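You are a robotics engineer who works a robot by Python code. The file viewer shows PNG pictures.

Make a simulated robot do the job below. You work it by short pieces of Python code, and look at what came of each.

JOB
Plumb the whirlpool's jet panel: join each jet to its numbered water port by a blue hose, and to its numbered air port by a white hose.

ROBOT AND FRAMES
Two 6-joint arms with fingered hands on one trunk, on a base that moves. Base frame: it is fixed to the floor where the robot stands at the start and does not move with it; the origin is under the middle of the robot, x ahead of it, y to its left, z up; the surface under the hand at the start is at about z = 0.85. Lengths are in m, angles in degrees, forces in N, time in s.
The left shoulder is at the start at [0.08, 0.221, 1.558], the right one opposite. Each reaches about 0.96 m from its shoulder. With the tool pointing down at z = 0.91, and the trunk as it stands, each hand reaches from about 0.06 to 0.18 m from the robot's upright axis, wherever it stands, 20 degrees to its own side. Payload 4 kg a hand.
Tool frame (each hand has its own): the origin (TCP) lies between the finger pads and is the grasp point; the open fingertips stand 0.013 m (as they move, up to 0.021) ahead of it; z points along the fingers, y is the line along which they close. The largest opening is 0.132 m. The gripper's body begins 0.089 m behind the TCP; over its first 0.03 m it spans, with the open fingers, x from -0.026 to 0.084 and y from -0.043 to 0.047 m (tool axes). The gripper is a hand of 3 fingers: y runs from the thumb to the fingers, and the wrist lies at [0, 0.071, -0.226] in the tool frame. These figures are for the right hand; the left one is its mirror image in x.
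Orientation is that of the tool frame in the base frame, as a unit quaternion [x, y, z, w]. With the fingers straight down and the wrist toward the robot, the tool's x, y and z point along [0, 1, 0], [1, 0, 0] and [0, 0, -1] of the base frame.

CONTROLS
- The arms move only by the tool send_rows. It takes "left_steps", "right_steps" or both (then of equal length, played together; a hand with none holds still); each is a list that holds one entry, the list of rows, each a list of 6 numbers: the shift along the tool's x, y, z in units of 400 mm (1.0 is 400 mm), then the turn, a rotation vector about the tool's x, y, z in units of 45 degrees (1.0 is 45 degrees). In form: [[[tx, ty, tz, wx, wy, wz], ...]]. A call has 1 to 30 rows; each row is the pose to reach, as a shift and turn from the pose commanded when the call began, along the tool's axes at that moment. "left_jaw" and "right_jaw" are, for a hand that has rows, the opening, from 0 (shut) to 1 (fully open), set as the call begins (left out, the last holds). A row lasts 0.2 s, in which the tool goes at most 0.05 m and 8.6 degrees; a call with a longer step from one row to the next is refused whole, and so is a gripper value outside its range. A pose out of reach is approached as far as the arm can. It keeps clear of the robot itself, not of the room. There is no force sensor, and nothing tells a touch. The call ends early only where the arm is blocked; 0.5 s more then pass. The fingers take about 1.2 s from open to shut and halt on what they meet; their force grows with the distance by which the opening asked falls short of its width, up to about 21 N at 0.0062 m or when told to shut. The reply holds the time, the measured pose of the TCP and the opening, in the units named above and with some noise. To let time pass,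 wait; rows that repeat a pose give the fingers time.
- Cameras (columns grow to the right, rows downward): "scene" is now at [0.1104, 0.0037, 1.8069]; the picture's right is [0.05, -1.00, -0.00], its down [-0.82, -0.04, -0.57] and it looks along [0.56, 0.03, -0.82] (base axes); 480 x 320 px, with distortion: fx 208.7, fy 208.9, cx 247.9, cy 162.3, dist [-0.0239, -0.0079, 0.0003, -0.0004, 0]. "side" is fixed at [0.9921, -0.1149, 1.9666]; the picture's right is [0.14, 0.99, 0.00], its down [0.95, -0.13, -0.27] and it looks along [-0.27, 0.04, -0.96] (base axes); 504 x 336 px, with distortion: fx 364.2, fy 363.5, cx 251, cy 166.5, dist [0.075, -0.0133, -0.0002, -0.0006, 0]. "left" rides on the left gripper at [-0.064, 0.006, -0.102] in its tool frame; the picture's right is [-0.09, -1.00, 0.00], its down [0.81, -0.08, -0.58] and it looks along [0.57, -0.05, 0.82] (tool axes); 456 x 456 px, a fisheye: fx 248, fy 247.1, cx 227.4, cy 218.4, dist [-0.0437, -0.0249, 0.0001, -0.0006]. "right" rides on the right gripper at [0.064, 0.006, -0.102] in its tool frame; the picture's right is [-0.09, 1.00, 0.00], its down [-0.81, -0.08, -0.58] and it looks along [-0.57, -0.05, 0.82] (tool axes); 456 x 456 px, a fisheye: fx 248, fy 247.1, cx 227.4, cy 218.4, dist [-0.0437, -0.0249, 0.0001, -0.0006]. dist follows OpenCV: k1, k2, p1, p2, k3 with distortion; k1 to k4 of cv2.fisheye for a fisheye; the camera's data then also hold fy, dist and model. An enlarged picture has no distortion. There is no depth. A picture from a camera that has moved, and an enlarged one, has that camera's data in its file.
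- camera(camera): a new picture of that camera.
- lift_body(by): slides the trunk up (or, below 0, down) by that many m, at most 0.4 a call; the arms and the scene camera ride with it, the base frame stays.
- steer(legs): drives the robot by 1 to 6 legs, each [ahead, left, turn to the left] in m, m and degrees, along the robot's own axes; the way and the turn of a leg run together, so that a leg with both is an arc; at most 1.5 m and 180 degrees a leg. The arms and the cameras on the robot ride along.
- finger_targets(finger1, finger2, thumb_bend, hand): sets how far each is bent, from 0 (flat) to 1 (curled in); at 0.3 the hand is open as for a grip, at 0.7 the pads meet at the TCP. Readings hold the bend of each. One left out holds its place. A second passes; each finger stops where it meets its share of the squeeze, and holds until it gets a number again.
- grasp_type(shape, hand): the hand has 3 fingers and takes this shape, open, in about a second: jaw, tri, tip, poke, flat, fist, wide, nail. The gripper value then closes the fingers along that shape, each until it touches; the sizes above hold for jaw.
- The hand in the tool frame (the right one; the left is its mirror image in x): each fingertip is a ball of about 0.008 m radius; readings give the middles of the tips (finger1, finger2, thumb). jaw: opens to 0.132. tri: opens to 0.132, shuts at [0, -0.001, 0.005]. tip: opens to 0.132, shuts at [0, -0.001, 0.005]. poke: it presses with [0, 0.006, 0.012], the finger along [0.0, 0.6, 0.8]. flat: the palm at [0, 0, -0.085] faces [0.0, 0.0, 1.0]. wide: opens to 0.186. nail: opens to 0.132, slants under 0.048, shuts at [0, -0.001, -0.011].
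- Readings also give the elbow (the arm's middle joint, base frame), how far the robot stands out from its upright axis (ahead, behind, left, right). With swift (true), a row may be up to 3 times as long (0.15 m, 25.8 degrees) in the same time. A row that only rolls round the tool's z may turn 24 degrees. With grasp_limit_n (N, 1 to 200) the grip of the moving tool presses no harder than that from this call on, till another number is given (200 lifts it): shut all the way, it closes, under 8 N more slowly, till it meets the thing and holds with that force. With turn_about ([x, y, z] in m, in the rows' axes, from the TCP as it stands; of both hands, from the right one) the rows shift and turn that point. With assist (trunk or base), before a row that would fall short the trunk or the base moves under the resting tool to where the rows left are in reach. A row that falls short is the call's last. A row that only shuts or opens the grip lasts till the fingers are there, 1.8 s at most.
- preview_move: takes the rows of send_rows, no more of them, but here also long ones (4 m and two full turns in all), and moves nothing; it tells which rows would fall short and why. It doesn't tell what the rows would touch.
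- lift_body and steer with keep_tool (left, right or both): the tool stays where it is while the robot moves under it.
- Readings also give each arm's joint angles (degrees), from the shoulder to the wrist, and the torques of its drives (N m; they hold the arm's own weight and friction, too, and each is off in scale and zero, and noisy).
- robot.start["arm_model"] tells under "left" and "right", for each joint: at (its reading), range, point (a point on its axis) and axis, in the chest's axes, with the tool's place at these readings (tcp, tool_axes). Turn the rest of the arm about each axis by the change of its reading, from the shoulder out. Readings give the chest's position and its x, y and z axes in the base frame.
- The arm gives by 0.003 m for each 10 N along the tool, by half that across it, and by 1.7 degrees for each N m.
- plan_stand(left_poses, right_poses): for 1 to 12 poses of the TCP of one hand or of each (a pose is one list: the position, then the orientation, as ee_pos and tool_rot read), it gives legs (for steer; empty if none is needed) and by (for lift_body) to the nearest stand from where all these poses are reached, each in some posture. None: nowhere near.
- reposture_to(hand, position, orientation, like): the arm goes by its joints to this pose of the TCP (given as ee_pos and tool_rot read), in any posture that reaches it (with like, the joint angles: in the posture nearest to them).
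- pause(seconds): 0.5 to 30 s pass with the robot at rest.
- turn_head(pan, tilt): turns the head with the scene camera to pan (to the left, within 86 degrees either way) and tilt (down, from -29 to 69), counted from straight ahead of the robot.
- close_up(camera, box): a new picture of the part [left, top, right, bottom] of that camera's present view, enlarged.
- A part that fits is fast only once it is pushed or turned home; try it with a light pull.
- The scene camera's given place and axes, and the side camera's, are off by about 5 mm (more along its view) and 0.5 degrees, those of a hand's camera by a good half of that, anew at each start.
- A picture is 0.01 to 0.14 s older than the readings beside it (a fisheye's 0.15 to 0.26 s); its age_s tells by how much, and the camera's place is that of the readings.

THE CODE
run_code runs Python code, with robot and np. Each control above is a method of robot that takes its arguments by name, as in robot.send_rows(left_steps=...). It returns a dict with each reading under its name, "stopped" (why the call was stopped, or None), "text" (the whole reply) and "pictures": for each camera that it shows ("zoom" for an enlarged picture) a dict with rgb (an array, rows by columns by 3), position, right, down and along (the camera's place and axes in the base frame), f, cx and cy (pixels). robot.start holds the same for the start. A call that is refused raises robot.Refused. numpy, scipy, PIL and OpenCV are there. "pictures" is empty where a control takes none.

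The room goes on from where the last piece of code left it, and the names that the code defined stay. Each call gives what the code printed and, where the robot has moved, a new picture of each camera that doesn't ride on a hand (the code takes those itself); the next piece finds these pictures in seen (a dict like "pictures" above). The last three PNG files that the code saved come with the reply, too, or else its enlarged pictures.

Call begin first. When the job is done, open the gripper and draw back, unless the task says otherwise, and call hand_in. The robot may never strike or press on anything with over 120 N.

Request:
begin()

```text
The code runs in /workdir/runs/start0.
time: 0.0
left_ee_pos: [0.7289, 0.2212, 1.0273]
left_tool_rot: [0.685, 0.685, 0.173, 0.175]
left_finger_gap: 0.1317
left_shape: jaw
left_bend: [0.3, 0.3, 0.3]
left_fingertips: [[-0.0115, 0.0742, 0.0049], [0.0121, 0.0741, 0.0044], [-0.0001, -0.0744, 0.0034]]
left_joint angles: [0.0, 36.6, 0.0, 56.7, 0.0, -104.5, 0.0]
left_joint torques: [0.96, 20.1, 1.33, 5.78, 0.08, 0.23, 0.03]
left_elbow: [0.3345, 0.2202, 1.2777]
right_ee_pos: [0.6352, -0.2736, 0.9851]
right_tool_rot: [0.707, 0.707, -0.001, 0.0]
right_finger_gap: 0.132
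right_shape: jaw
right_bend: [0.3, 0.3, 0.3]
right_fingertips: [[0.0118, 0.0734, 0.0046], [-0.0115, 0.0742, 0.005], [0.0004, -0.0751, 0.0044]]
right_joint angles: [4.8, 47.3, 0.0, 29.1, -3.5, -116.1, -5.2]
right_joint torques: [1.38, 20.79, 0.45, 5.83, 0.02, -0.57, -0.02]
right_elbow: [0.38, -0.2453, 1.3294]
trunk travel left (down, up): [-0.811, 0.029]
robot x, y, heading: [0.0021, -0.0027, -0.1]
stands out: [0.807, 0.29, 0.292, 0.316]
chest position: [0.0059, -0.0002, 1.5574]
chest axes: [[1.0, 0.0, -0.0038], [0.0, 1.0, 0.0001], [0.0038, -0.0001, 1.0]]
head pan, tilt: [3.1, 55.4]
at 0 s; pictures: scene, side
```

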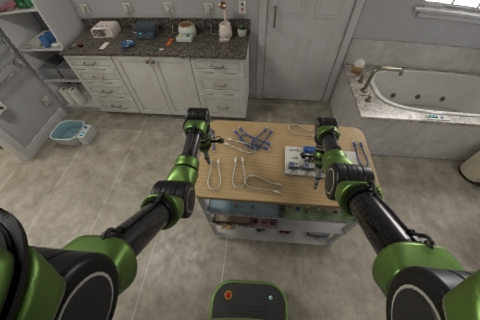

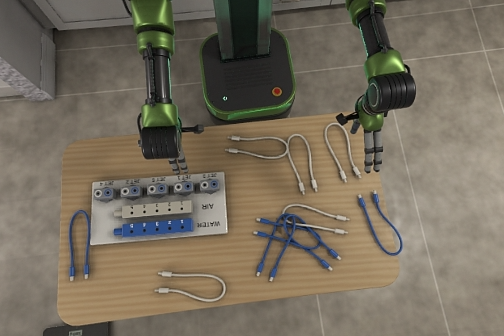

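```python
import numpy as np, cv2
from PIL import Image
print(robot.start.keys())
print(robot.start['arm_model'])
r=robot.close_up(camera='side',box=[80,160,240,260])
print(r['text'])
z=r['pictures']['zoom']; print({k:(v if k!='rgb' else v.shape) for k,v in z.items()})
Image.fromarray(z['rgb']).save('a.png')
r=robot.close_up(camera='side',box=[220,110,420,300]);Image.fromarray(r['pictures']['zoom']['rgb']).save('b.png')
r=robot.close_up(camera='side',box=[50,190,250,320]);Image.fromarray(r['pictures']['zoom']['rgb']).save('c.png')
```

```text
dict_keys(['stopped', 'text', 'time', 'left_ee_pos', 'left_tool_rot', 'left_finger_gap', 'left_shape', 'left_bend', 'left_fingertips', 'left_joint angles', 'left_joint torques', 'left_elbow', 'right_ee_pos', 'right_tool_rot', 'right_finger_gap', 'right_shape', 'right_bend', 'right_fingertips', 'right_joint angles', 'right_joint torques', 'right_elbow', 'trunk travel left (down, up)', 'robot x, y, heading', 'stands out', 'chest position', 'chest axes', 'head pan, tilt', 'pictures', 'arm_model'])
{'left': {'at': [0.0, 36.63, 0.0, 56.72, 0.0, -104.55, 0.01], 'range': [[-107.0, 107.0], [-66.0, 124.0], [0.0, 0.0], [2.0, 147.0], [-164.0, 164.0], [-115.0, 115.0], [-172.0, 172.0]], 'point': [[0.0737, 0.2211, 0.104], [0.0741, 0.2211, 0.0004], [0.1416, 0.221, -0.0896], [0.3293, 0.221, -0.2769], [0.4409, 0.221, -0.308], [0.6731, 0.221, -0.2936], [0.6597, 0.221, -0.3623]], 'axis': [[-0.0038, 0.0001, 1.0], [-0.0001, -1.0, 0.0001], [0.0, 0.0, 0.0], [-0.0001, -1.0, 0.0001], [-0.9981, 0.0, -0.0621], [0.0, -1.0, 0.0001], [0.1906, 0.0001, 0.9817]], 'slides': [False, False, False, False, False, False, False], 'tcp': [0.7206, 0.221, -0.5252], 'tool_axes': [[-0.0001, 1.0, 0.0], [0.8745, 0.0001, 0.485], [0.485, 0.0, -0.8745]]}, 'right': {'at': [4.84, 47.26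, 0.0, 29.07, -3.45, -116.06, -5.23], 'range': [[-107.0, 107.0], [-66.0, 124.0], [0.0, 0.0], [2.0, 147.0], [-164.0, 164.0], [-115.0, 115.0], [-172.0, 172.0]], 'point': [[0.0737, -0.2206, 0.1041], [0.0741, -0.2206, 0.0005], [0.1567, -0.2276, -0.0756], [0.3751, -0.246, -0.225], [0.4723, -0.2543, -0.2874], [0.6977, -0.2733, -0.3415], [0.653, -0.2733, -0.3954]], 'axis': [[0.0038, -0.0001, -1.0], [-0.0843, -0.9964, -0.0002], [0.0, 0.0, 0.0], [-0.0843, -0.9964, -0.0002], [0.9691, -0.082, -0.2326], [-0.0702, -0.9958, 0.0584], [-0.6381, -0.0001, -0.7699]], 'slides': [False, False, False, False, False, False, False], 'tcp': [0.6284, -0.2734, -0.5675], 'tool_axes': [[0.0, 1.0, -0.0002], [1.0, 0.0, 0.0061], [0.0061, -0.0002, -1.0]]}}
3.20 times; it has an f, cx and cy of its own
{'position': array([ 0.9921, -0.1149,  1.9666]), 'right': array([0.1393, 0.9902, 0.    ]), 'down': array([ 0.9527, -0.134 , -0.2728]), 'along': array([-0.2701,  0.038 , -0.9621]), 'f': 1167.0, 'cx': 539.1, 'cy': 26.9, 'age_s': 0.049, 'rgb': (332, 504, 3)}
at 0 s; pictures: a.png, b.png, c.png
```

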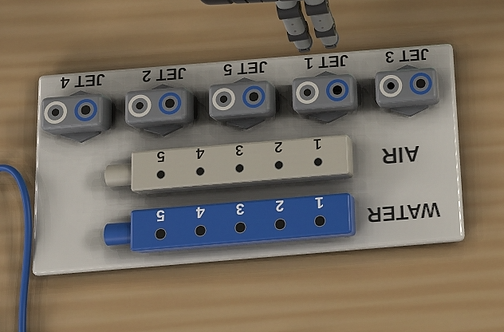

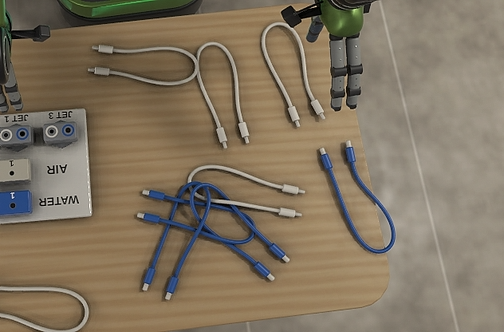

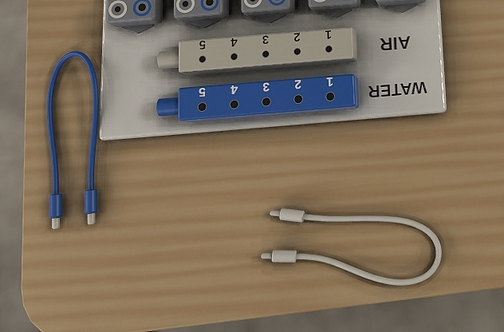

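```python
def cu(cam,box,fn=None):
    r=robot.close_up(camera=cam,box=box); z=r['pictures']['zoom']
    if fn: Image.fromarray(z['rgb']).save(fn)
    return z
z1=cu('side',[85,170,169,226],'a.png')
z2=cu('side',[150,165,234,221],'b.png')
z3=cu('side',[245,195,355,285],'c.png')
for z in (z1,z2,z3): print({k:(v if k!='rgb' else v.shape) for k,v in z.items()})
print(seen.keys() if 'seen' in globals() else None)
print({k:{a:b for a,b in v.items() if a!='rgb'} for k,v in robot.start['pictures'].items()})
```

```text
{'position': array([ 0.9921, -0.1149,  1.9666]), 'right': array([0.1393, 0.9902, 0.    ]), 'down': array([ 0.9527, -0.134 , -0.2728]), 'along': array([-0.2701,  0.038 , -0.9621]), 'f': 2164.6, 'cx': 979.9, 'cy': -20.7, 'age_s': 0.049, 'rgb': (332, 504, 3)}
{'position': array([ 0.9921, -0.1149,  1.9666]), 'right': array([0.1393, 0.9902, 0.    ]), 'down': array([ 0.9527, -0.134 , -0.2728]), 'along': array([-0.2701,  0.038 , -0.9621]), 'f': 2155.2, 'cx': 599.0, 'cy': 9.0, 'age_s': 0.049, 'rgb': (332, 504, 3)}
{'position': array([ 0.9921, -0.1149,  1.9666]), 'right': array([0.1393, 0.9902, 0.    ]), 'down': array([ 0.9527, -0.134 , -0.2728]), 'along': array([-0.2701,  0.038 , -0.9621]), 'f': 1350.7, 'cx': 71.2, 'cy': -105.4, 'age_s': 0.049, 'rgb': (332, 504, 3)}
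dict_keys(['scene', 'side'])
{'scene': {'position': array([0.1104, 0.0037, 1.8069]), 'right': array([ 5.440e-02, -9.985e-01, -4.000e-04]), 'down': array([-0.8237, -0.0446, -0.5652]), 'along': array([ 0.5644,  0.031 , -0.8249]), 'f': 208.7, 'cx': 247.9, 'cy': 162.3, 'fy': 208.9, 'dist': array([-0.0239, -0.0079,  0.0003, -0.0004,  0.    ]), 'model': 'radial', 'age_s': 0.039}, 'right': {'position': array([ 0.641 , -0.2094,  1.0881]), 'right': array([ 0.9957, -0.093 , -0.0012]), 'down': array([-0.0755, -0.8149,  0.5747]), 'along': array([-0.0545, -0.5721, -0.8183]), 'f': 248.0, 'cx': 227.4, 'cy': 218.4, 'fy': 247.1, 'dist': array([-0.0437, -0.0249,  0.0001, -0.0006]), 'model': 'fisheye', 'age_s': 0.17}, 'left': {'position': array([0.685 , 0.1568, 1.1199]), 'right': array([-0.8742, -0.0911, -0.477 ]), 'down': array([-0.3413,  0.8139,  0.4701]), 'along': array([ 0.3454,  0.5738, -0.7426]), 'f': 248.0, 'cx': 227.4, 'cy': 218.4, 'fy': 247.1, 'dist': array([-0.0437, -0.0249,  0.0001, -0.0006]), 'model': 'fisheye', 'age_s': 0.173}, 'side': {'position': array([ 0.9921, -0.1149,  1.9666]), 'right': array([0.1393, 0.9902, 0.    ]), 'down': array([ 0.9527, -0.134 , -0.2728]), 'along': array([-0.2701,  0.038 , -0.9621]), 'f': 364.2, 'cx': 251.0, 'cy': 166.5, 'fy': 363.5, 'dist': array([ 0.075 , -0.0133, -0.0002, -0.0006,  0.    ]), 'model': 'radial', 'age_s': 0.049}}
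at 0 s; pictures: a.png, b.png, c.png
```

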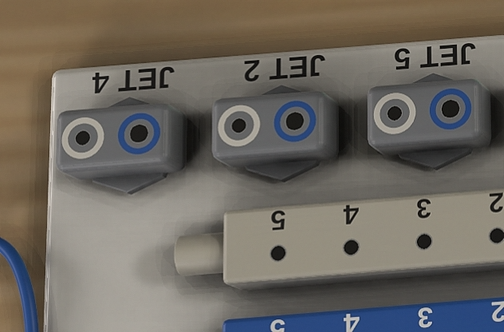

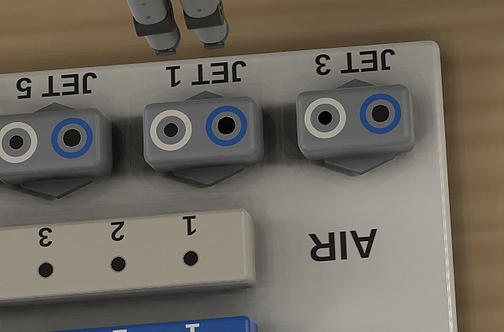

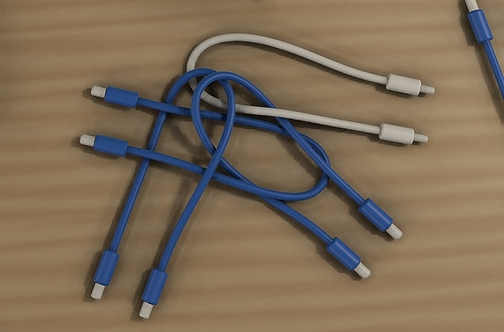

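```python
import time,os
print(os.getcwd())
from scipy.spatial.transform import Rotation as Rot, Slerp
np.set_printoptions(precision=4,suppress=True,linewidth=150)
S=dict(robot.start)
def upd(r):
    for k,v in r.items():
        if k not in('pictures','text'): S[k]=v
    return r
def pose(h):
    return np.array(S[h+'_ee_pos'],float), Rot.from_quat(S[h+'_tool_rot']).as_matrix()
def save(rgb,fn,s=1):
    im=Image.fromarray(rgb)
    if s!=1: im=im.resize((int(im.width*s),int(im.height*s)),Image.BICUBIC)
    im.save(fn)
def cam(c,fn=None,s=1):
    r=robot.camera(camera=c); upd(r); p=r['pictures'][c]
    if fn: save(p['rgb'],fn,s)
    return p
def cu(c,box,fn=None,s=1):
    r=robot.close_up(camera=c,box=[int(round(b)) for b in box]); upd(r); z=r['pictures']['zoom']
    if fn: save(z['rgb'],fn,s)
    return z
def CR(p): return np.stack([p['right'],p['down'],p['along']],1)
def Kmat(p): return np.array([[p['f'],0,p['cx']],[0,p.get('fy',p['f']),p['cy']],[0,0,1.]])
def ray(p,uv):
    uv=np.array(uv,float).reshape(-1,1,2)
    m=p.get('model')
    if m=='fisheye': n=cv2.fisheye.undistortPoints(uv,Kmat(p),np.array(p['dist'],float))
    elif m=='radial': n=cv2.undistortPoints(uv,Kmat(p),np.array(p['dist'],float))
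    else: n=cv2.undistortPoints(uv,Kmat(p),None)
    n=n.reshape(-1,2); d=np.c_[n,np.ones(len(n))]@CR(p).T
    d/=np.linalg.norm(d,axis=1)[:,None]
    return d if len(d)>1 else d[0]
def onz(p,uv,z):
    d=np.atleast_2d(ray(p,uv)); o=np.array(p['position']); t=(z-o[2])/d[:,2]
    X=o+d*t[:,None]
    return X if len(X)>1 else X[0]
def proj(p,X):
    X=np.atleast_2d(np.array(X,float)); c=(X-p['position'])@CR(p)
    m=p.get('model')
    if m=='fisheye':
        r=np.linalg.norm(c[:,:2],axis=1); th=np.arctan2(r,c[:,2]); k=p['dist']
        td=th*(1+k[0]*th**2+k[1]*th**4+k[2]*th**6+k[3]*th**8)
        n=c[:,:2]*(td/np.maximum(r,1e-9))[:,None]
        uv=n*[p['f'],p['fy']]+[p['cx'],p['cy']]
    else:
        uv=cv2.projectPoints(c.reshape(-1,1,3),np.zeros(3),np.zeros(3),Kmat(p),np.array(p['dist'],float) if m=='radial' else None)[0].reshape(-1,2)
    return uv if len(uv)>1 else uv[0]
def tri(obs):
    A=np.zeros((3,3));b=np.zeros(3)
    for p,uv in obs:
        d=ray(p,uv);M=np.eye(3)-np.outer(d,d);A+=M;b+=M@p['position']
    X=np.linalg.solve(A,b)
    res=[np.linalg.norm(np.cross(ray(p,uv),X-p['position'])) for p,uv in obs]
    return X,np.array(res)
pr=cam('right','a.png',2); pl=cam('left','b.png',2)
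r=robot.camera(camera='right'); print(r['text'])
cu('scene',[270,120,370,200],'c.png',1.5)
print(onz(z1,[[82,138],[138,133],[278,253]],0.90))
```

```text
/workdir/runs/start0
taken
[[ 0.7119 -0.5304  0.9   ]
 [ 0.7132 -0.5025  0.9   ]
 [ 0.7836 -0.436   0.9   ]]
at 0 s; pictures: a.png, b.png, c.png
```

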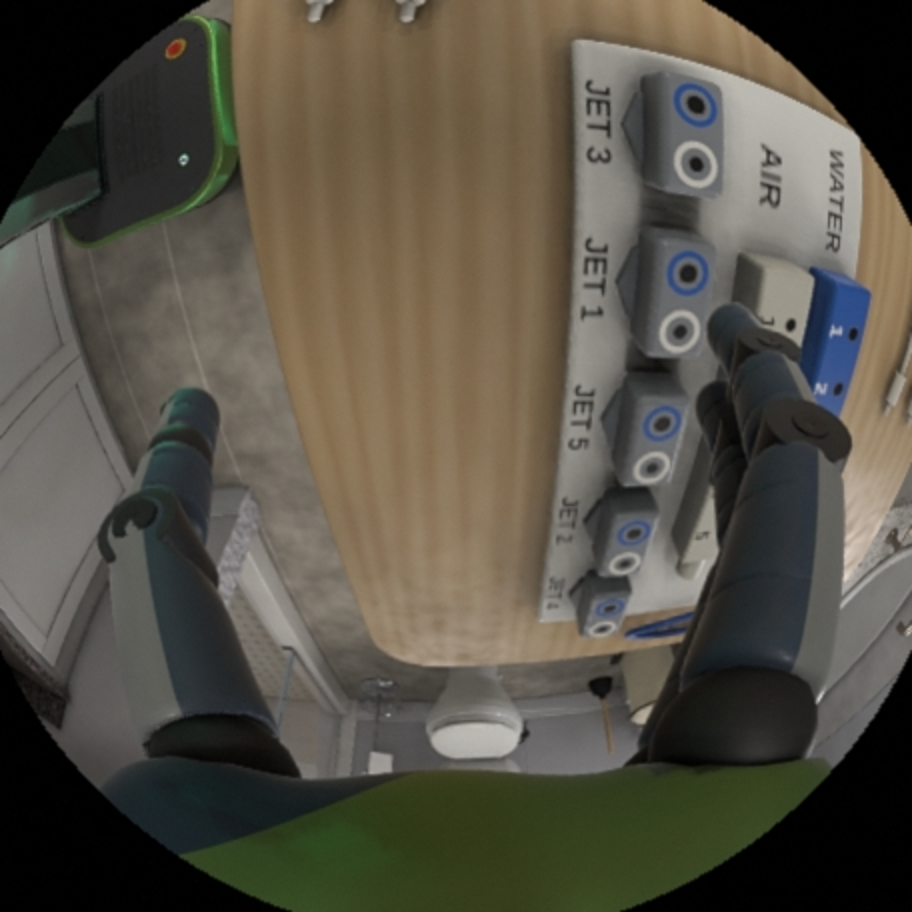

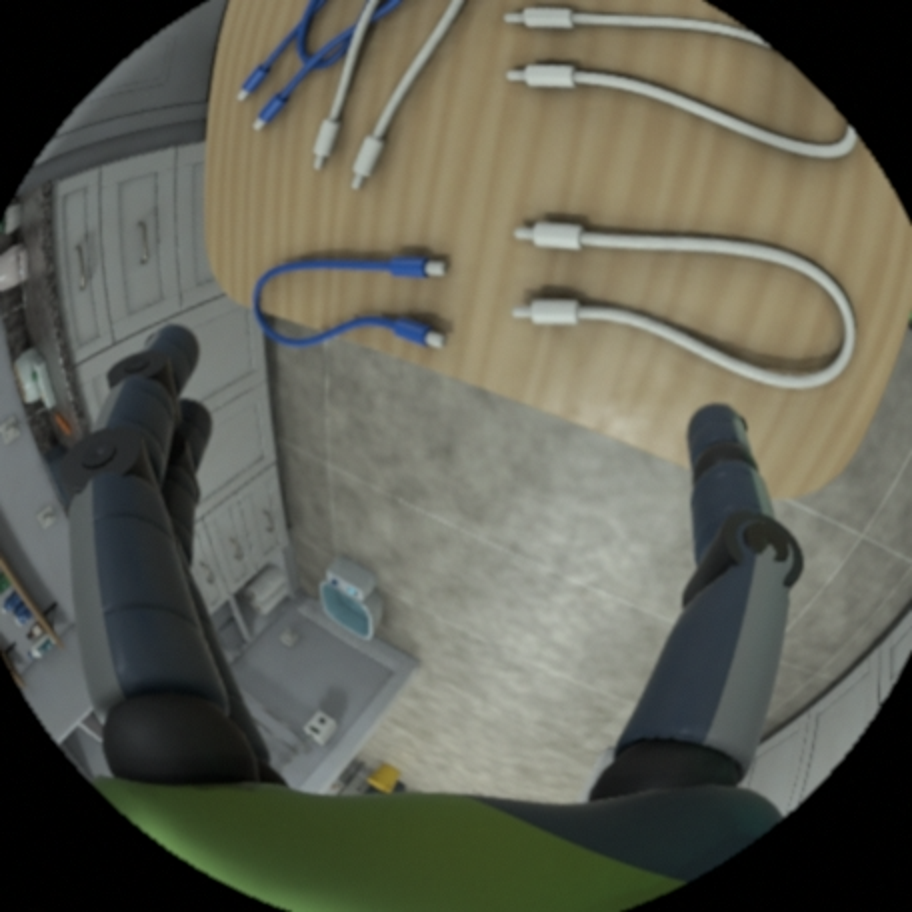

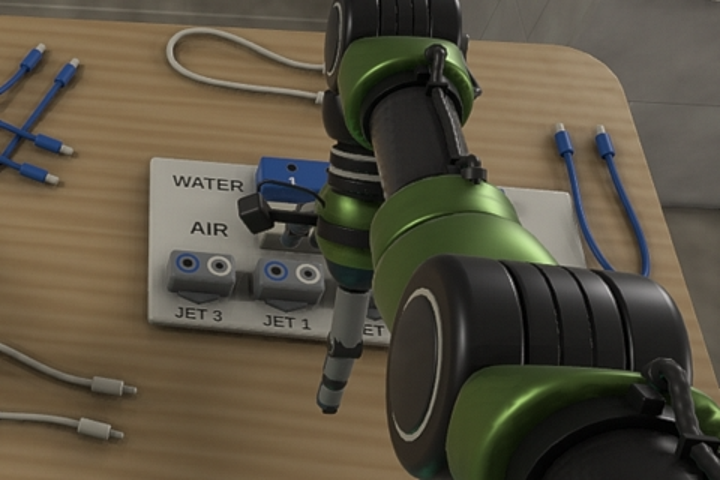

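```python
def rows(h,rs,jaw=None,**kw):
    a={h+'_steps':[[list(map(float,r)) for r in rs]]}
    if jaw is not None: a[h+'_jaw']=float(jaw)
    r=robot.send_rows(**a,**kw); upd(r)
    if r['stopped']: print('STOPPED',r['stopped'])
    return r
def jaw(h,v,n=1,**kw):
    return rows(h,[[0]*6]*n,jaw=v,**kw)
ims=[]
for sh in ['jaw','tri','tip','nail']:
    r=upd(robot.grasp_type(shape=sh,hand='right'))
    print(sh,'open',S['right_fingertips'],S['right_bend'],S['right_finger_gap'])
    r=jaw('right',0.11)
    print(sh,'0.11',S['right_fingertips'],S['right_bend'],S['right_finger_gap'])
    z=cu('right',[140,130,330,320]); ims.append(z['rgb'])
print(r['text'])
save(np.vstack([np.hstack(ims[:2]),np.hstack(ims[2:])]),'a.png')
```

```text
jaw open [[0.0118, 0.0734, 0.0046], [-0.0115, 0.0742, 0.005], [0.0004, -0.0751, 0.0044]] [0.3, 0.3, 0.3] 0.132
jaw 0.11 [[0.012, 0.0152, 0.0061], [-0.012, 0.0155, 0.0052], [0.0, -0.0158, 0.0044]] [0.66, 0.66, 0.66] 0.0138
tri open [[0.012, 0.0711, 0.0056], [-0.0116, 0.0718, 0.0063], [-0.0001, -0.0735, 0.0054]] [0.31, 0.31, 0.3] 0.1312
tri 0.11 [[0.012, 0.015, 0.0049], [-0.0119, 0.0153, 0.0052], [0.0011, -0.0157, 0.0035]] [0.66, 0.66, 0.66] 0.0145
tip open [[0.0119, 0.0722, 0.0058], [-0.0114, 0.0721, 0.0067], [-0.0006, -0.0727, 0.0046]] [0.31, 0.31, 0.3] 0.1307
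tip 0.11 [[0.0119, 0.0146, 0.0047], [-0.0118, 0.0153, 0.0051], [0.0001, -0.0161, 0.0038]] [0.66, 0.66, 0.65] 0.0145
nail open [[0.0128, 0.0705, 0.0057], [-0.0116, 0.0716, 0.0063], [-0.0003, -0.0739, 0.0047]] [0.32, 0.32, 0.3] 0.131
nail 0.11 [[0.0117, 0.0149, -0.0107], [-0.0124, 0.0148, -0.0107], [0.0001, -0.0163, -0.0116]] [0.71, 0.71, 0.52] 0.0146
time: 15.5
left_ee_pos: [0.7284, 0.2209, 1.0273]
left_tool_rot: [0.685, 0.685, 0.174, 0.174]
left_finger_gap: 0.1317
left_shape: jaw
left_bend: [0.3, 0.3, 0.3]
left_fingertips: [[-0.0115, 0.0742, 0.0049], [0.0121, 0.0741, 0.0044], [-0.0001, -0.0744, 0.0034]]
left_joint angles: [0.0, 36.6, 0.0, 56.8, 0.0, -104.7, 0.0]
left_joint torques: [1.04, 20.08, 1.44, 5.48, 0.09, 0.22, 0.07]
left_elbow: [0.3345, 0.2202, 1.2777]
right_ee_pos: [0.635, -0.274, 0.9853]
right_tool_rot: [0.707, 0.707, -0.001, -0.001]
right_finger_gap: 0.0146
right_shape: nail
right_bend: [0.71, 0.71, 0.52]
right_fingertips: [[0.0117, 0.0149, -0.0107], [-0.0124, 0.0148, -0.0107], [0.0001, -0.0163, -0.0116]]
right_joint angles: [4.9, 47.3, 0.0, 29.0, -3.5, -116.1, -5.3]
right_joint torques: [1.4, 20.84, 0.56, 5.88, -0.01, -0.58, -0.02]
right_elbow: [0.3793, -0.2455, 1.3315]
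right joints allow a turn about the tool's z of: [180.0, -160.0]
trunk travel left (down, up): [-0.811, 0.029]
robot x, y, heading: [0.0021, -0.0027, -0.1]
stands out: [0.807, 0.29, 0.292, 0.316]
chest position: [0.0059, -0.0002, 1.5574]
chest axes: [[1.0, 0.0, -0.0038], [0.0, 1.0, 0.0002], [0.0038, -0.0002, 1.0]]
head pan, tilt: [3.1, 55.4]
at 16 s; pictures: scene, side, a.png
```

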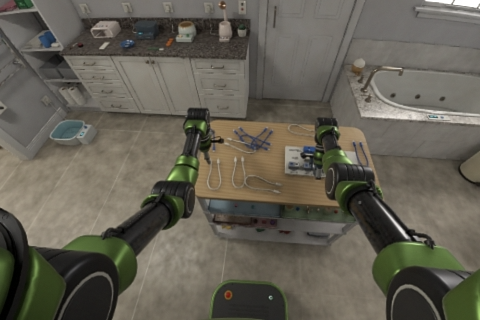

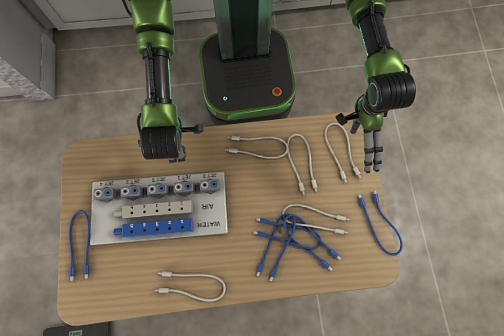

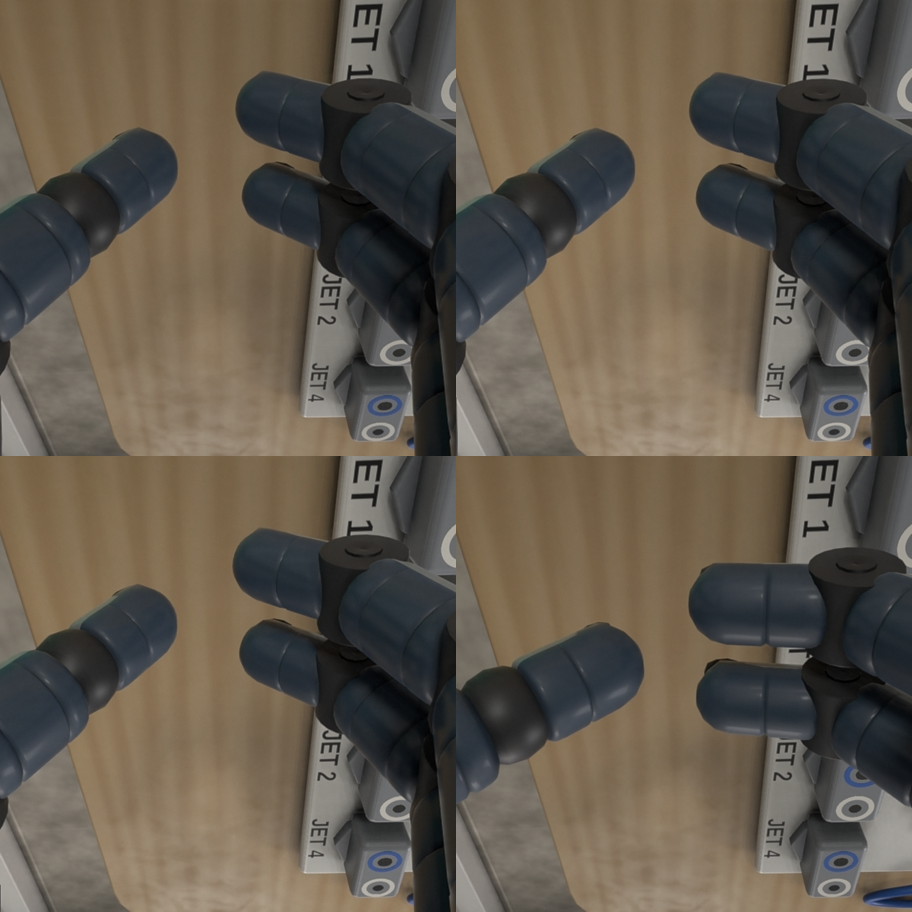

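```python
upd(robot.grasp_type(shape='jaw',hand='right'))
AM=robot.start['arm_model']
JI=[0,1,3,4,5,6]
def chest():
    return np.array(S['chest position'],float), np.array(S['chest axes'],float).T
def fk(h,q,ch=None,full=False):
    m=AM[h]; R=np.eye(3); t=np.zeros(3); pts=[]; axs=[]
    for i in JI:
        a=np.array(m['axis'][i]);a=a/np.linalg.norm(a);p=np.array(m['point'][i])
        pts.append(R@p+t); axs.append(R@a)
        Ri=Rot.from_rotvec(a*np.radians(q[i]-m['at'][i])).as_matrix()
        t=R@(p-Ri@p)+t; R=R@Ri
    P=R@np.array(m['tcp'])+t; T=R@np.array(m['tool_axes']).T
    c,C=ch if ch is not None else chest()
    if full: return c+C@P, C@T, np.array([c+C@p for p in pts]), np.array([C@a for a in axs])
    return c+C@P, C@T
for h in('left','right'):
    P,T=fk(h,S[h+'_joint angles']); print(P,pose(h)[0],np.degrees(Rot.from_matrix(T.T@pose(h)[1]).as_rotvec()))
def ik(h,P,T,q0=None,ch=None,it=60):
    q=np.array(S[h+'_joint angles'] if q0 is None else q0,float); rg=np.array(AM[h]['range'])
    for k in range(it):
        p,t,pts,axs=fk(h,q,ch,True)
        e=np.r_[P-p,0.3*Rot.from_matrix(T@t.T).as_rotvec()]
        if np.linalg.norm(e)<1e-4: break
        J=np.vstack([np.cross(axs,p-pts).T,0.3*axs.T])
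        dq=np.degrees(J.T@np.linalg.solve(J@J.T+1e-4*np.eye(6),e))
        m=np.abs(dq).max()
        if m>15: dq*=15/m
        q[JI]+=dq; q=np.clip(q,rg[:,0],rg[:,1])
    return q,np.linalg.norm(e)
def margin(h,q):
    rg=np.array(AM[h]['range']); return np.minimum(q-rg[:,0],rg[:,1]-q)[JI]
pr=cam('right'); ps=cam('side')
# triangulate jet ports from side zooms and the right camera
J={'3w':((695,104),z2,(380,113)),'3a':((696,164),z2,(325,118)),'1w':((688,273),z2,(227,125)),'1a':((680,331),z2,(170,130)),'5w':((662,424),z2,(72,138)),'4w':((608,609),z1,(138,133)),'A1':((791,325),z2,(190,258))}
for k,(a,z,b) in J.items():
    print(k,tri([(pr,(np.array(a)+.5)/2-.5),(z,b)]))
z=cu('left',[240,95,320,175],'a.png',1.5)
z=cu('left',[180,115,240,185],'b.png',1.5)
z=cu('right',[290,20,390,120],'c.png',1.5)
```

```text
[0.724  0.2209 1.0296] [0.7284 0.2209 1.0273] [ 0.1901 -0.005  -0.0078]
[ 0.6319 -0.2741  0.9876] [ 0.635  -0.274   0.9853] [ 0.22   -0.0019  0.0032]
3w (array([ 0.7335, -0.19  ,  0.9079]), array([0.0001, 0.0001]))
3a (array([ 0.7322, -0.2171,  0.9082]), array([0.0004, 0.0004]))
1w (array([ 0.7293, -0.2652,  0.9082]), array([0.0016, 0.0016]))
1a (array([ 0.7282, -0.2931,  0.9067]), array([0.0027, 0.0027]))
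5w (array([ 0.7257, -0.3425,  0.9047]), array([0.0031, 0.0031]))
4w (array([ 0.7169, -0.5   ,  0.9   ]), array([0.0041, 0.0041]))
A1 (array([ 0.7935, -0.2895,  0.9051]), array([0.0022, 0.0022]))
at 16 s; pictures: scene, side, a.png, b.png, c.png
```

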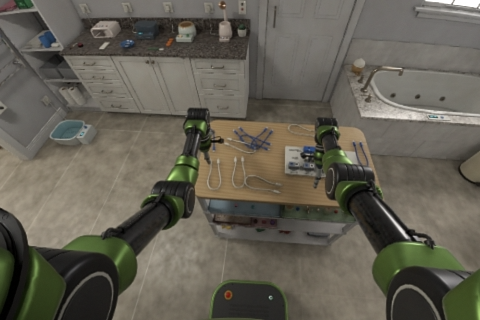

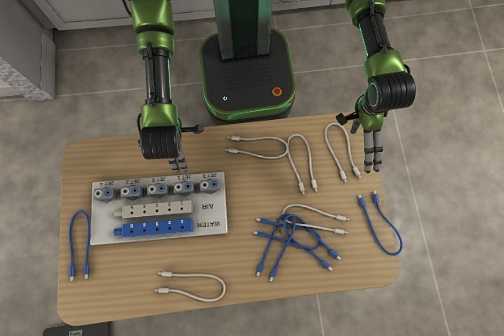

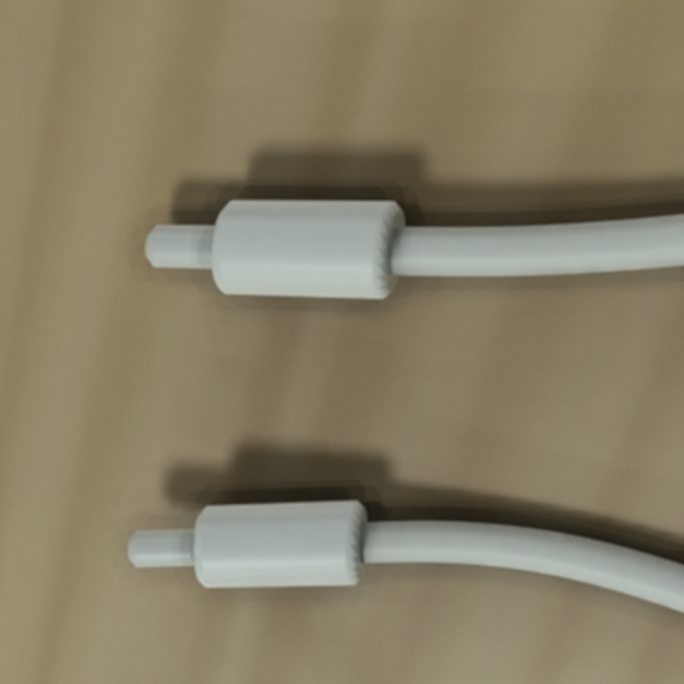

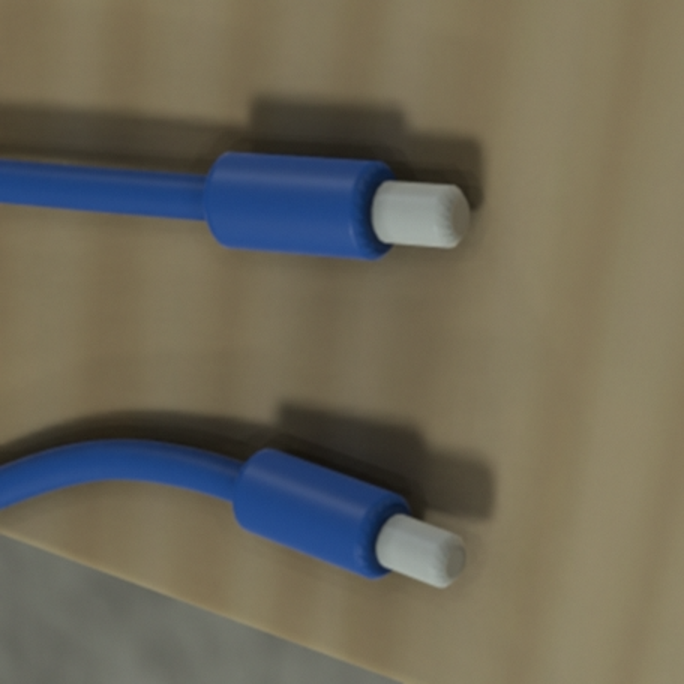

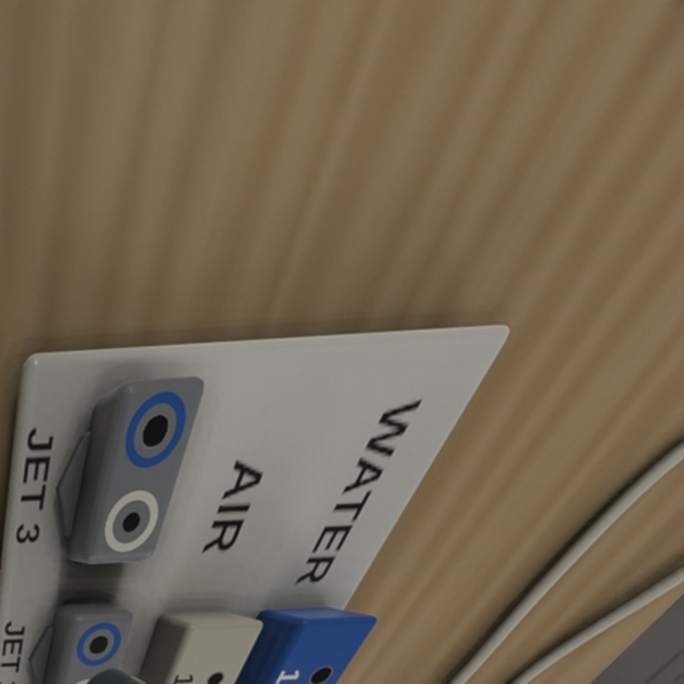

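```python
def Rins(h,psi,th):
    # camera side points along psi (deg); plug axis = down; tool leans th toward camera side
    u=np.array([np.cos(np.radians(psi)),np.sin(np.radians(psi)),0]);d=np.array([0,0,-1.]);t=np.radians(th)
    c=np.cos(t)*u+np.sin(t)*d; z=-np.sin(t)*u+np.cos(t)*d
    x=c if h=='right' else -c
    return np.stack([x,np.cross(z,x),z],1)
seeds=[[0,30,0,60,0,-100,0],[0,10,0,80,60,-60,90],[0,10,0,80,-60,-60,-90],[0,10,0,80,60,-60,-90],[0,10,0,80,-60,-60,90],[0,10,0,80,100,60,0],[0,10,0,80,-100,60,0],[0,0,0,80,0,-40,160],[0,0,0,80,0,-40,-160]]
def iks(h,P,T,ch=None):
    out=[]
    for s in seeds:
        q,e=ik(h,P,T,s,ch,40)
        if e<1e-3 and not any(np.abs(q-o).max()<2 for o in out): out.append(q)
    return out
t0=time.time()
for base in [(0.12,-0.15,1.557),(0.15,-0.2,1.45)]:
    ch=(np.array(base),np.eye(3)); print(base)
    for th in (0,30):
      for psi in range(-180,180,30):
        s=''
        for P in ([0.73,-0.19,0.93],[0.72,-0.53,0.93],[0.85,-0.44,0.93]):
            o=iks('right',np.array(P),Rins('right',psi,th),ch)
            if o:
                q=max(o,key=lambda q:margin('right',q).min()); s+=' | %s m%3d'%(np.round(q[JI]).astype(int),margin('right',q).min())
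            else: s+=' | none'
        print(th,psi,s)
print(time.time()-t0)
```

```text
(0.12, -0.15, 1.557)
0 -180  | [-25  43  26 -35 -89 -58] m 24 | [ 10  26  56 -40 -78 -93] m 36 | none
0 -150  | [-26  31  48 -41 -79 -86] m 35 | [  11   19   66  -33  -62 -122] m 50 | none
0 -120  | [ -25   23   60  -36  -63 -115] m 51 | [  15   16   71  -13  -49 -160] m 11 | [   3   45   22  -31  -34 -133] m 19
0 -90  | [ -21   19   67  -18  -50 -152] m 20 | [ 19  16  71  16 -50 155] m 17 | [  7  42  29   8 -31 168] m  4
0 -60  | [-17  19  67  11 -48 162] m  9 | [ 23  20  65  35 -64 118] m 51 | none
0 -30  | [-13  22  62  33 -59 123] m 49 | [ 24  27  55  40 -80  89] m 34 | none
0 0  | [-12  29  52  41 -75  93] m 39 | [ 24  36  39  36 -93  63] m 21 | none
0 30  | [-12  39  33  38 -88  65] m 26 | none | none
0 60  | none | none | none
0 90  | none | none | none
0 120  | none | [ 12  50  12 -26 -94 -36] m 10 | none
0 150  | none | [ 10  35  42 -37 -92 -66] m 22 | none
30 -180  | [-31  19  62 131  84 139] m 30 | [ 12   7  78 -41 -56 -76] m 59 | [  0  30  44 -50 -57 -57] m 41
30 -150  | [-25  10  74 -44 -60 -70] m 55 | [  22    7   78   -9  -38 -126] m 46 | [  7  26  50 -30 -34 -98] m 48
30 -120  | [ -16    9   76  -18  -39 -114] m 58 | [  29   14   69 -148   43   -3] m 16 | [  14   34   38 -155   27   10] m  8
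30 -90  | [  -8   15   68 -153   40    6] m 10 | [  31   27   49 -131   60  -39] m 33 | none
30 -60  | [  -5   28   48 -131   55  -35] m 32 | none | none
30 -30  | none | none | none
30 0  | none | none | none
30 30  | none | none | none
30 60  | none | none | none
30 90  | none | none | none
30 120  | none | [   3   28   49  -43 -100  -20] m 15 | none
30 150  | [-32  36  35 -40 -98 -12] m 16 | [  5  14  69 -49 -81 -47] m 33 | none
(0.15, -0.2, 1.45)
0 -180  | [-31  35  60 143 113 111] m  1 | [  4  19  86 140  98  77] m 16 | [ -5  44  44 -40 -91 -85] m 23
0 -150  | [-32  28  71 140  98  85] m 16 | [   6   13   93  -32  -82 -128] m 33 | [  -4   35   59  -36  -77 -113] m 37
0 -120  | [ -31   22   81  -34  -82 -121] m 32 | [  10   10   97  -14  -70 -159] m 12 | [  -2   30   68  -22  -64 -145] m 27
0 -90  | [ -28   18   87  -19  -69 -151] m 21 | [ 14  10  98  10 -69 165] m  6 | none
0 -60  | none | [ 18  13  94  29 -79 133] m 35 | [  6  30  67  24 -66 141] m 31
0 -30  | [-20  19  85  26 -73 139] m 32 | [ 20  18  87  39 -95 107] m 19 | [  8  36  58  37 -79 110] m 36
0 0  | [-18  24  77  38 -88 111] m 27 | [  20   23   78   41 -112   82] m  3 | [  8  45  41  40 -93  82] m 22
0 30  | [ -17   30   67   40 -104   85] m 10 | none | none
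0 60  | none | none | none
0 90  | none | none | none
0 120  | none | none | none
0 150  | none | [   5   24   77  -40 -115  -78] m  0 | none
30 -180  | [-38  18  82 131 101 129] m 13 | [  6   1 104 -39 -75 -84] m 40 | [ -6  21  77 -44 -77 -71] m 37
30 -150  | [-32   9  93 -42 -78 -77] m 36 | [  16    0  105  -12  -58 -123] m 42 | [   2   17   82  -24  -57 -105] m 57
30 -120  | [ -23    7   97  -20  -59 -112] m 50 | [  24    5   98 -158   60   13] m  5 | [   9   21   77   10  -51 -151] m 21
30 -90  | [ -15   11   91   14  -56 -157] m 15 | [  28   15   85 -139   75  -18] m 25 | [  13   31   61 -143   59  -12] m 21
30 -60  | [ -11   20   78 -142   68  -13] m 22 | [ 26  27  68  48 -91 138] m 23 | [  14   52   24 -129   69  -49] m 21
30 -30  | [-11  33  58  48 -83 140] m 32 | [  22   38   49   45 -105  114] m 10 | none
30 0  | [ -15   51   24 -134   92  -69] m 22 | [  17   49   29   34 -114   88] m  1 | none
30 30  | none | none | none
30 60  | none | none | none
30 90  | none | none | none
30 120  | none | none | [ -10   53   22  -37 -106   -9] m  8
30 150  | none | [ -1   8  95 131  99 122] m 16 | [-10  31  60 132  98 136] m 16
35.336344718933105
at 16 s; pictures: none, as the robot has not moved
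```

```python
ps=cam('side','a.png',3)
print(onz(ps,[[70,138],[240,124],[385,113],[403,275],[58,318],[240,304],[56,300],[62,160]],0.85))
print('base front',onz(ps,[[250,119],[205,100],[297,100]],0.25))
print('plugs',onz(ps,[[72,276],[86,274],[166,275],[162,291],[235,139],[232,151],[302,186],[314,184],[343,175],[357,171],[362,201],[376,197],[343,218],[340,232]],0.857))
```

```text
[[ 0.504  -0.6309  0.85  ]
 [ 0.5293 -0.0864  0.85  ]
 [ 0.5586  0.3911  0.85  ]
 [ 1.0634  0.319   0.85  ]
 [ 1.0377 -0.6619  0.85  ]
 [ 1.0787 -0.1587  0.85  ]
 [ 0.9897 -0.6684  0.85  ]
 [ 0.5749 -0.6557  0.85  ]]
base front [[ 0.2606 -0.0171  0.25  ]
 [ 0.1243 -0.2318  0.25  ]
 [ 0.1902  0.2371  0.25  ]]
plugs [[ 0.9321 -0.6227  0.857 ]
 [ 0.9327 -0.5841  0.857 ]
 [ 0.97   -0.3599  0.857 ]
 [ 1.0116 -0.374   0.857 ]
 [ 0.5817 -0.1094  0.857 ]
 [ 0.6209 -0.1241  0.857 ]
 [ 0.7654  0.0774  0.857 ]
 [ 0.7642  0.1155  0.857 ]
 [ 0.7482  0.2104  0.857 ]
 [ 0.7415  0.2562  0.857 ]
 [ 0.837   0.2503  0.857 ]
 [ 0.8305  0.2951  0.857 ]
 [ 0.8802  0.1822  0.857 ]
 [ 0.92    0.1644  0.857 ]]
at 16 s; pictures: a.png
```

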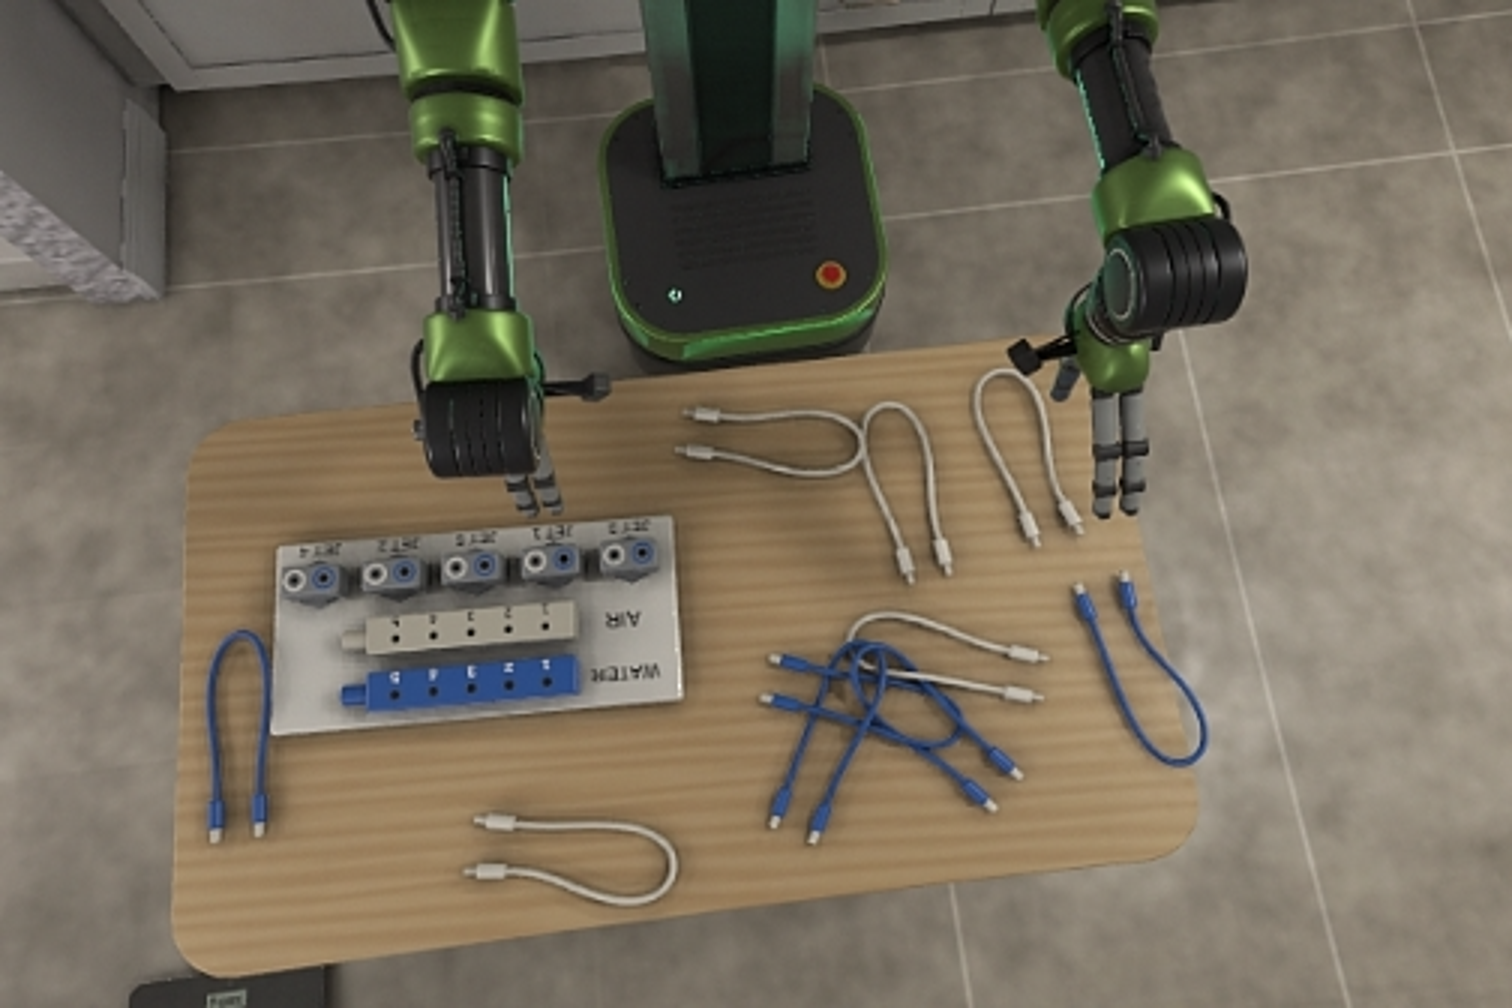

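```python
r=robot.camera(camera='right'); print(r.keys())
r=upd(robot.turn_head(pan=-70,tilt=55)); print(r['pictures'].keys())
p=cam('scene','a.png',2)
print(onz(ps,[[55,98],[35,100]],0.85),onz(ps,[[55,98],[35,100]],0.55))
pS_right=p
upd(robot.turn_head(pan=-10,tilt=55));
```

```text
dict_keys(['stopped', 'text', 'taken', 'pictures'])
dict_keys([])
[[ 0.3567 -0.676   0.85  ]
 [ 0.3561 -0.7384  0.85  ]] [[ 0.186  -0.8267  0.55  ]
 [ 0.1852 -0.9059  0.55  ]]
at 20 s; pictures: scene, side, a.png
```

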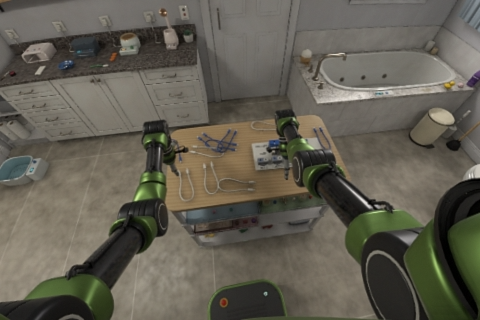

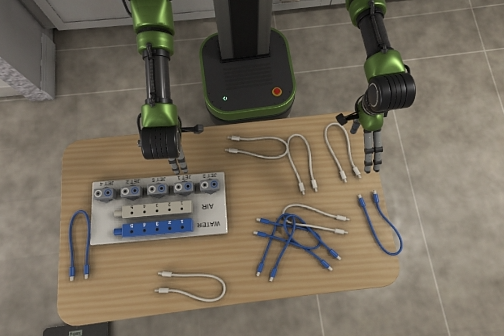

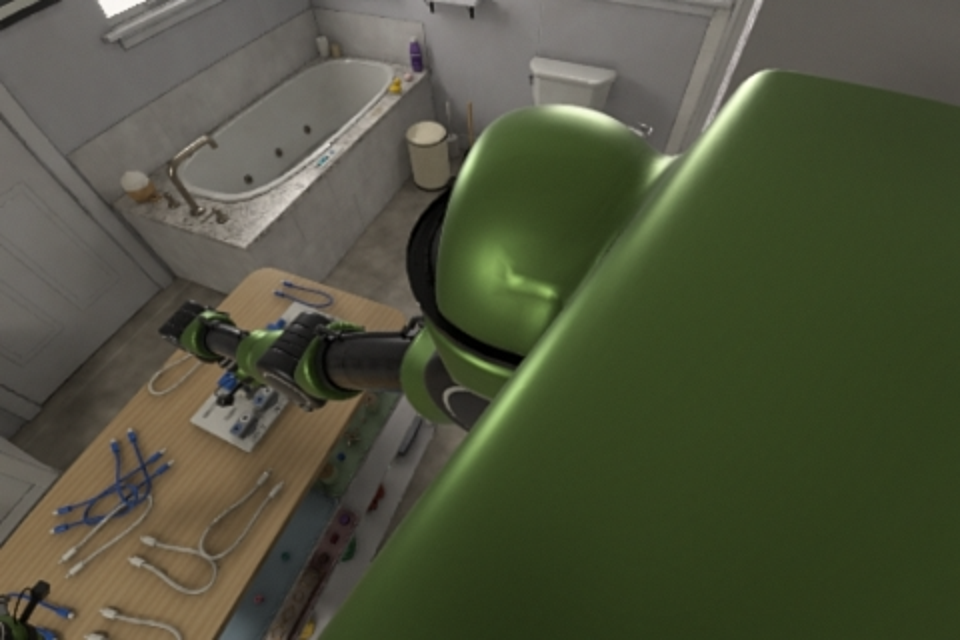

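```python
CMD={}
def sync(h): CMD[h]=pose(h)
def torows(P0,R0,poses):
    return [np.r_[R0.T@(P-P0)/0.4, Rot.from_matrix(R0.T@R).as_rotvec()/np.radians(45)] for P,R in poses]
def interp(P0,R0,P1,R1,v=0.035,w=7.,about=None):
    off=np.zeros(3) if about is None else np.array(about)
    rv=Rot.from_matrix(R0.T@R1).as_rotvec(); A0=P0+R0@off;A1=P1+R1@off
    n=max(1,int(np.ceil(max((np.linalg.norm(A1-A0)+np.linalg.norm(off)*np.linalg.norm(rv))/v,np.degrees(np.linalg.norm(rv))/w))))
    out=[]
    for i in range(1,n+1):
        s=i/n; R=R0@Rot.from_rotvec(rv*s).as_matrix(); out.append((A0+(A1-A0)*s-R@off,R))
    return out
def play(h,poses,jaw=None,**kw):
    r=None
    while poses:
        P0,R0=CMD[h]; ch=poses[:30]; poses=poses[30:]
        r=rows(h,torows(P0,R0,ch),jaw=jaw,**kw); CMD[h]=ch[-1]
        e=np.linalg.norm(pose(h)[0]-CMD[h][0]); ea=np.degrees(Rot.from_matrix(pose(h)[1].T@CMD[h][1]).magnitude())
        if r['stopped'] or e>0.012 or ea>4:
            print('!! short',h,round(e,4),round(ea,1),[l for l in r['text'].split('\n') if not l.startswith(('left_','right_','chest','head','trunk','stands','robot x'))])
            sync(h); return False
    return True
def mv(h,P=None,R=None,v=0.035,w=7.,jaw=None,about=None,**kw):
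    P0,R0=CMD[h]; P=P0 if P is None else np.array(P,float); R=R0 if R is None else R
    return play(h,interp(P0,R0,P,R,v,w,about),jaw,**kw)
def rel(h,d,v=0.035,**kw): return mv(h,CMD[h][0]+np.array(d,float),None,v,**kw)
def repost(h,P,R,like=None):
    a=dict(hand=h,position=list(map(float,P)),orientation=list(map(float,Rot.from_matrix(R).as_quat())))
    if like is not None: a['like']=list(map(float,like))
    r=upd(robot.reposture_to(**a)); CMD[h]=(np.array(P,float),R)
    if r['stopped']: print('STOPPED',r['stopped']); sync(h)
    return r
def st(h):
    P,R=pose(h); print(h,'P',P,'err',(P-CMD[h][0])*1000,'rot',np.degrees(Rot.from_matrix(R@CMD[h][1].T).as_rotvec()).round(1),'q',S[h+'_joint angles'],'gap',S[h+'_finger_gap'])
def chk(h,poses,q0=None,verbose=True):
    q=np.array(S[h+'_joint angles'] if q0 is None else q0,float); mm=999;ok=True
    for i,(P,R) in enumerate(poses):
        q2,e=ik(h,P,R,q)
        if e>1e-3 or np.abs(q2-q).max()>35: ok=False; 
        q=q2; mm=min(mm,margin(h,q).min())
        if not ok: break
    if verbose: print('chk',ok,i,len(poses),q.round(),round(mm))
    return ok,q,mm
sync('left');sync('right')
rel('right',[-0.03,0,0.08]); st('right')
r=upd(robot.steer(legs=[[0.14,-0.15,0]])); print(r['text']); sync('left');sync('right')
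```

```text
!! short right 0.0854 0.0 ['time: 20.4', 'right hand out of reach, approached as far as the arm can: row 1 (row 1: joint 5 at its end (1 is at the shoulder); short by 0.028 m and 0.0 degrees)', "right joints allow a turn about the tool's z of: [180.0, -160.0]"]
right P [ 0.635  -0.274   0.9853] err [0. 0. 0.] rot [0. 0. 0.] q [4.9, 47.3, 0.0, 29.0, -3.5, -116.1, -5.3] gap 0.1318
time: 22.6
left_ee_pos: [0.8674, 0.0669, 1.0281]
left_tool_rot: [0.685, 0.686, 0.174, 0.173]
left_finger_gap: 0.1317
left_shape: jaw
left_bend: [0.3, 0.3, 0.3]
left_fingertips: [[-0.0115, 0.0742, 0.0049], [0.0121, 0.0741, 0.0044], [-0.0001, -0.0744, 0.0034]]
left_joint angles: [0.0, 36.7, 0.0, 56.5, 0.0, -104.6, 0.0]
left_joint torques: [1.26, 19.38, 1.4, 5.78, -0.02, 0.18, 0.12]
left_elbow: [0.4727, 0.0665, 1.2812]
right_ee_pos: [0.7761, -0.4265, 0.9851]
right_tool_rot: [0.706, 0.708, -0.002, -0.003]
right_finger_gap: 0.1318
right_shape: jaw
right_bend: [0.3, 0.3, 0.25]
right_fingertips: [[0.0129, 0.0745, 0.0051], [-0.0116, 0.0734, 0.0048], [0.0006, -0.0745, 0.0038]]
right_joint angles: [4.9, 47.5, 0.0, 28.7, -3.5, -116.0, -5.2]
right_joint torques: [1.33, 20.77, 0.45, 5.89, 0.01, -0.63, -0.08]
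right_elbow: [0.5187, -0.3988, 1.3325]
trunk travel left (down, up): [-0.811, 0.029]
robot x, y, heading: [0.1339, -0.1497, 0.0]
stands out: [0.809, 0.29, 0.29, 0.318]
chest position: [0.1456, -0.1551, 1.5585]
chest axes: [[1.0, 0.0019, -0.0051], [-0.0019, 1.0, 0.0014], [0.0051, -0.0014, 1.0]]
head pan, tilt: [-10.0, 55.1]
at 23 s; pictures: scene, side
```

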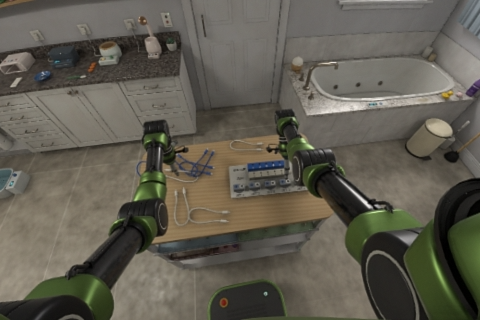

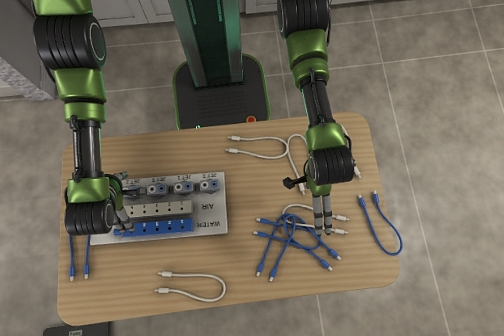

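```python
class Short(Exception): pass
def go(h,P=None,R=None,v=0.035,w=7.,jaw=None,about=None,check=True,**kw):
    P0,R0=CMD[h]; P=P0 if P is None else np.array(P,float); R=R0 if R is None else R
    ps=interp(P0,R0,P,R,v,w,about)
    if check:
        ok,q,mm=chk(h,ps,verbose=False)
        if not ok: raise Short('model says unreachable %s'%q.round())
    if not play(h,ps,jaw,**kw): raise Short('short')
def rel(h,d,v=0.035,**kw): return go(h,CMD[h][0]+np.array(d,float),None,v,**kw)
P0,R0=CMD['right']
for P,R in [([0.76,-0.42,1.0],Rins('right',150,20)),([0.76,-0.42,1.02],Rins('right',180,30))]:
    chk('right',interp(P0,R0,np.array(P),R))
print([ (q.round(),margin('right',q).min().round()) for q in iks('right',np.array([0.76,-0.36,1.05]),Rins('right',180,15))])
```

```text
chk False 0 9 [   3.   46.    0.   31.   -9. -115.  -10.] 0
chk False 0 14 [   4.   46.    0.   33.   -8. -115.  -10.] 0
[(array([-10.,  18.,   0.,  88., -42., -97., -83.]), np.float64(18.0)), (array([-10.,  18.,   0.,  88., 138.,  97.,  97.]), np.float64(18.0))]
at 23 s; pictures: none, as the robot has not moved
```

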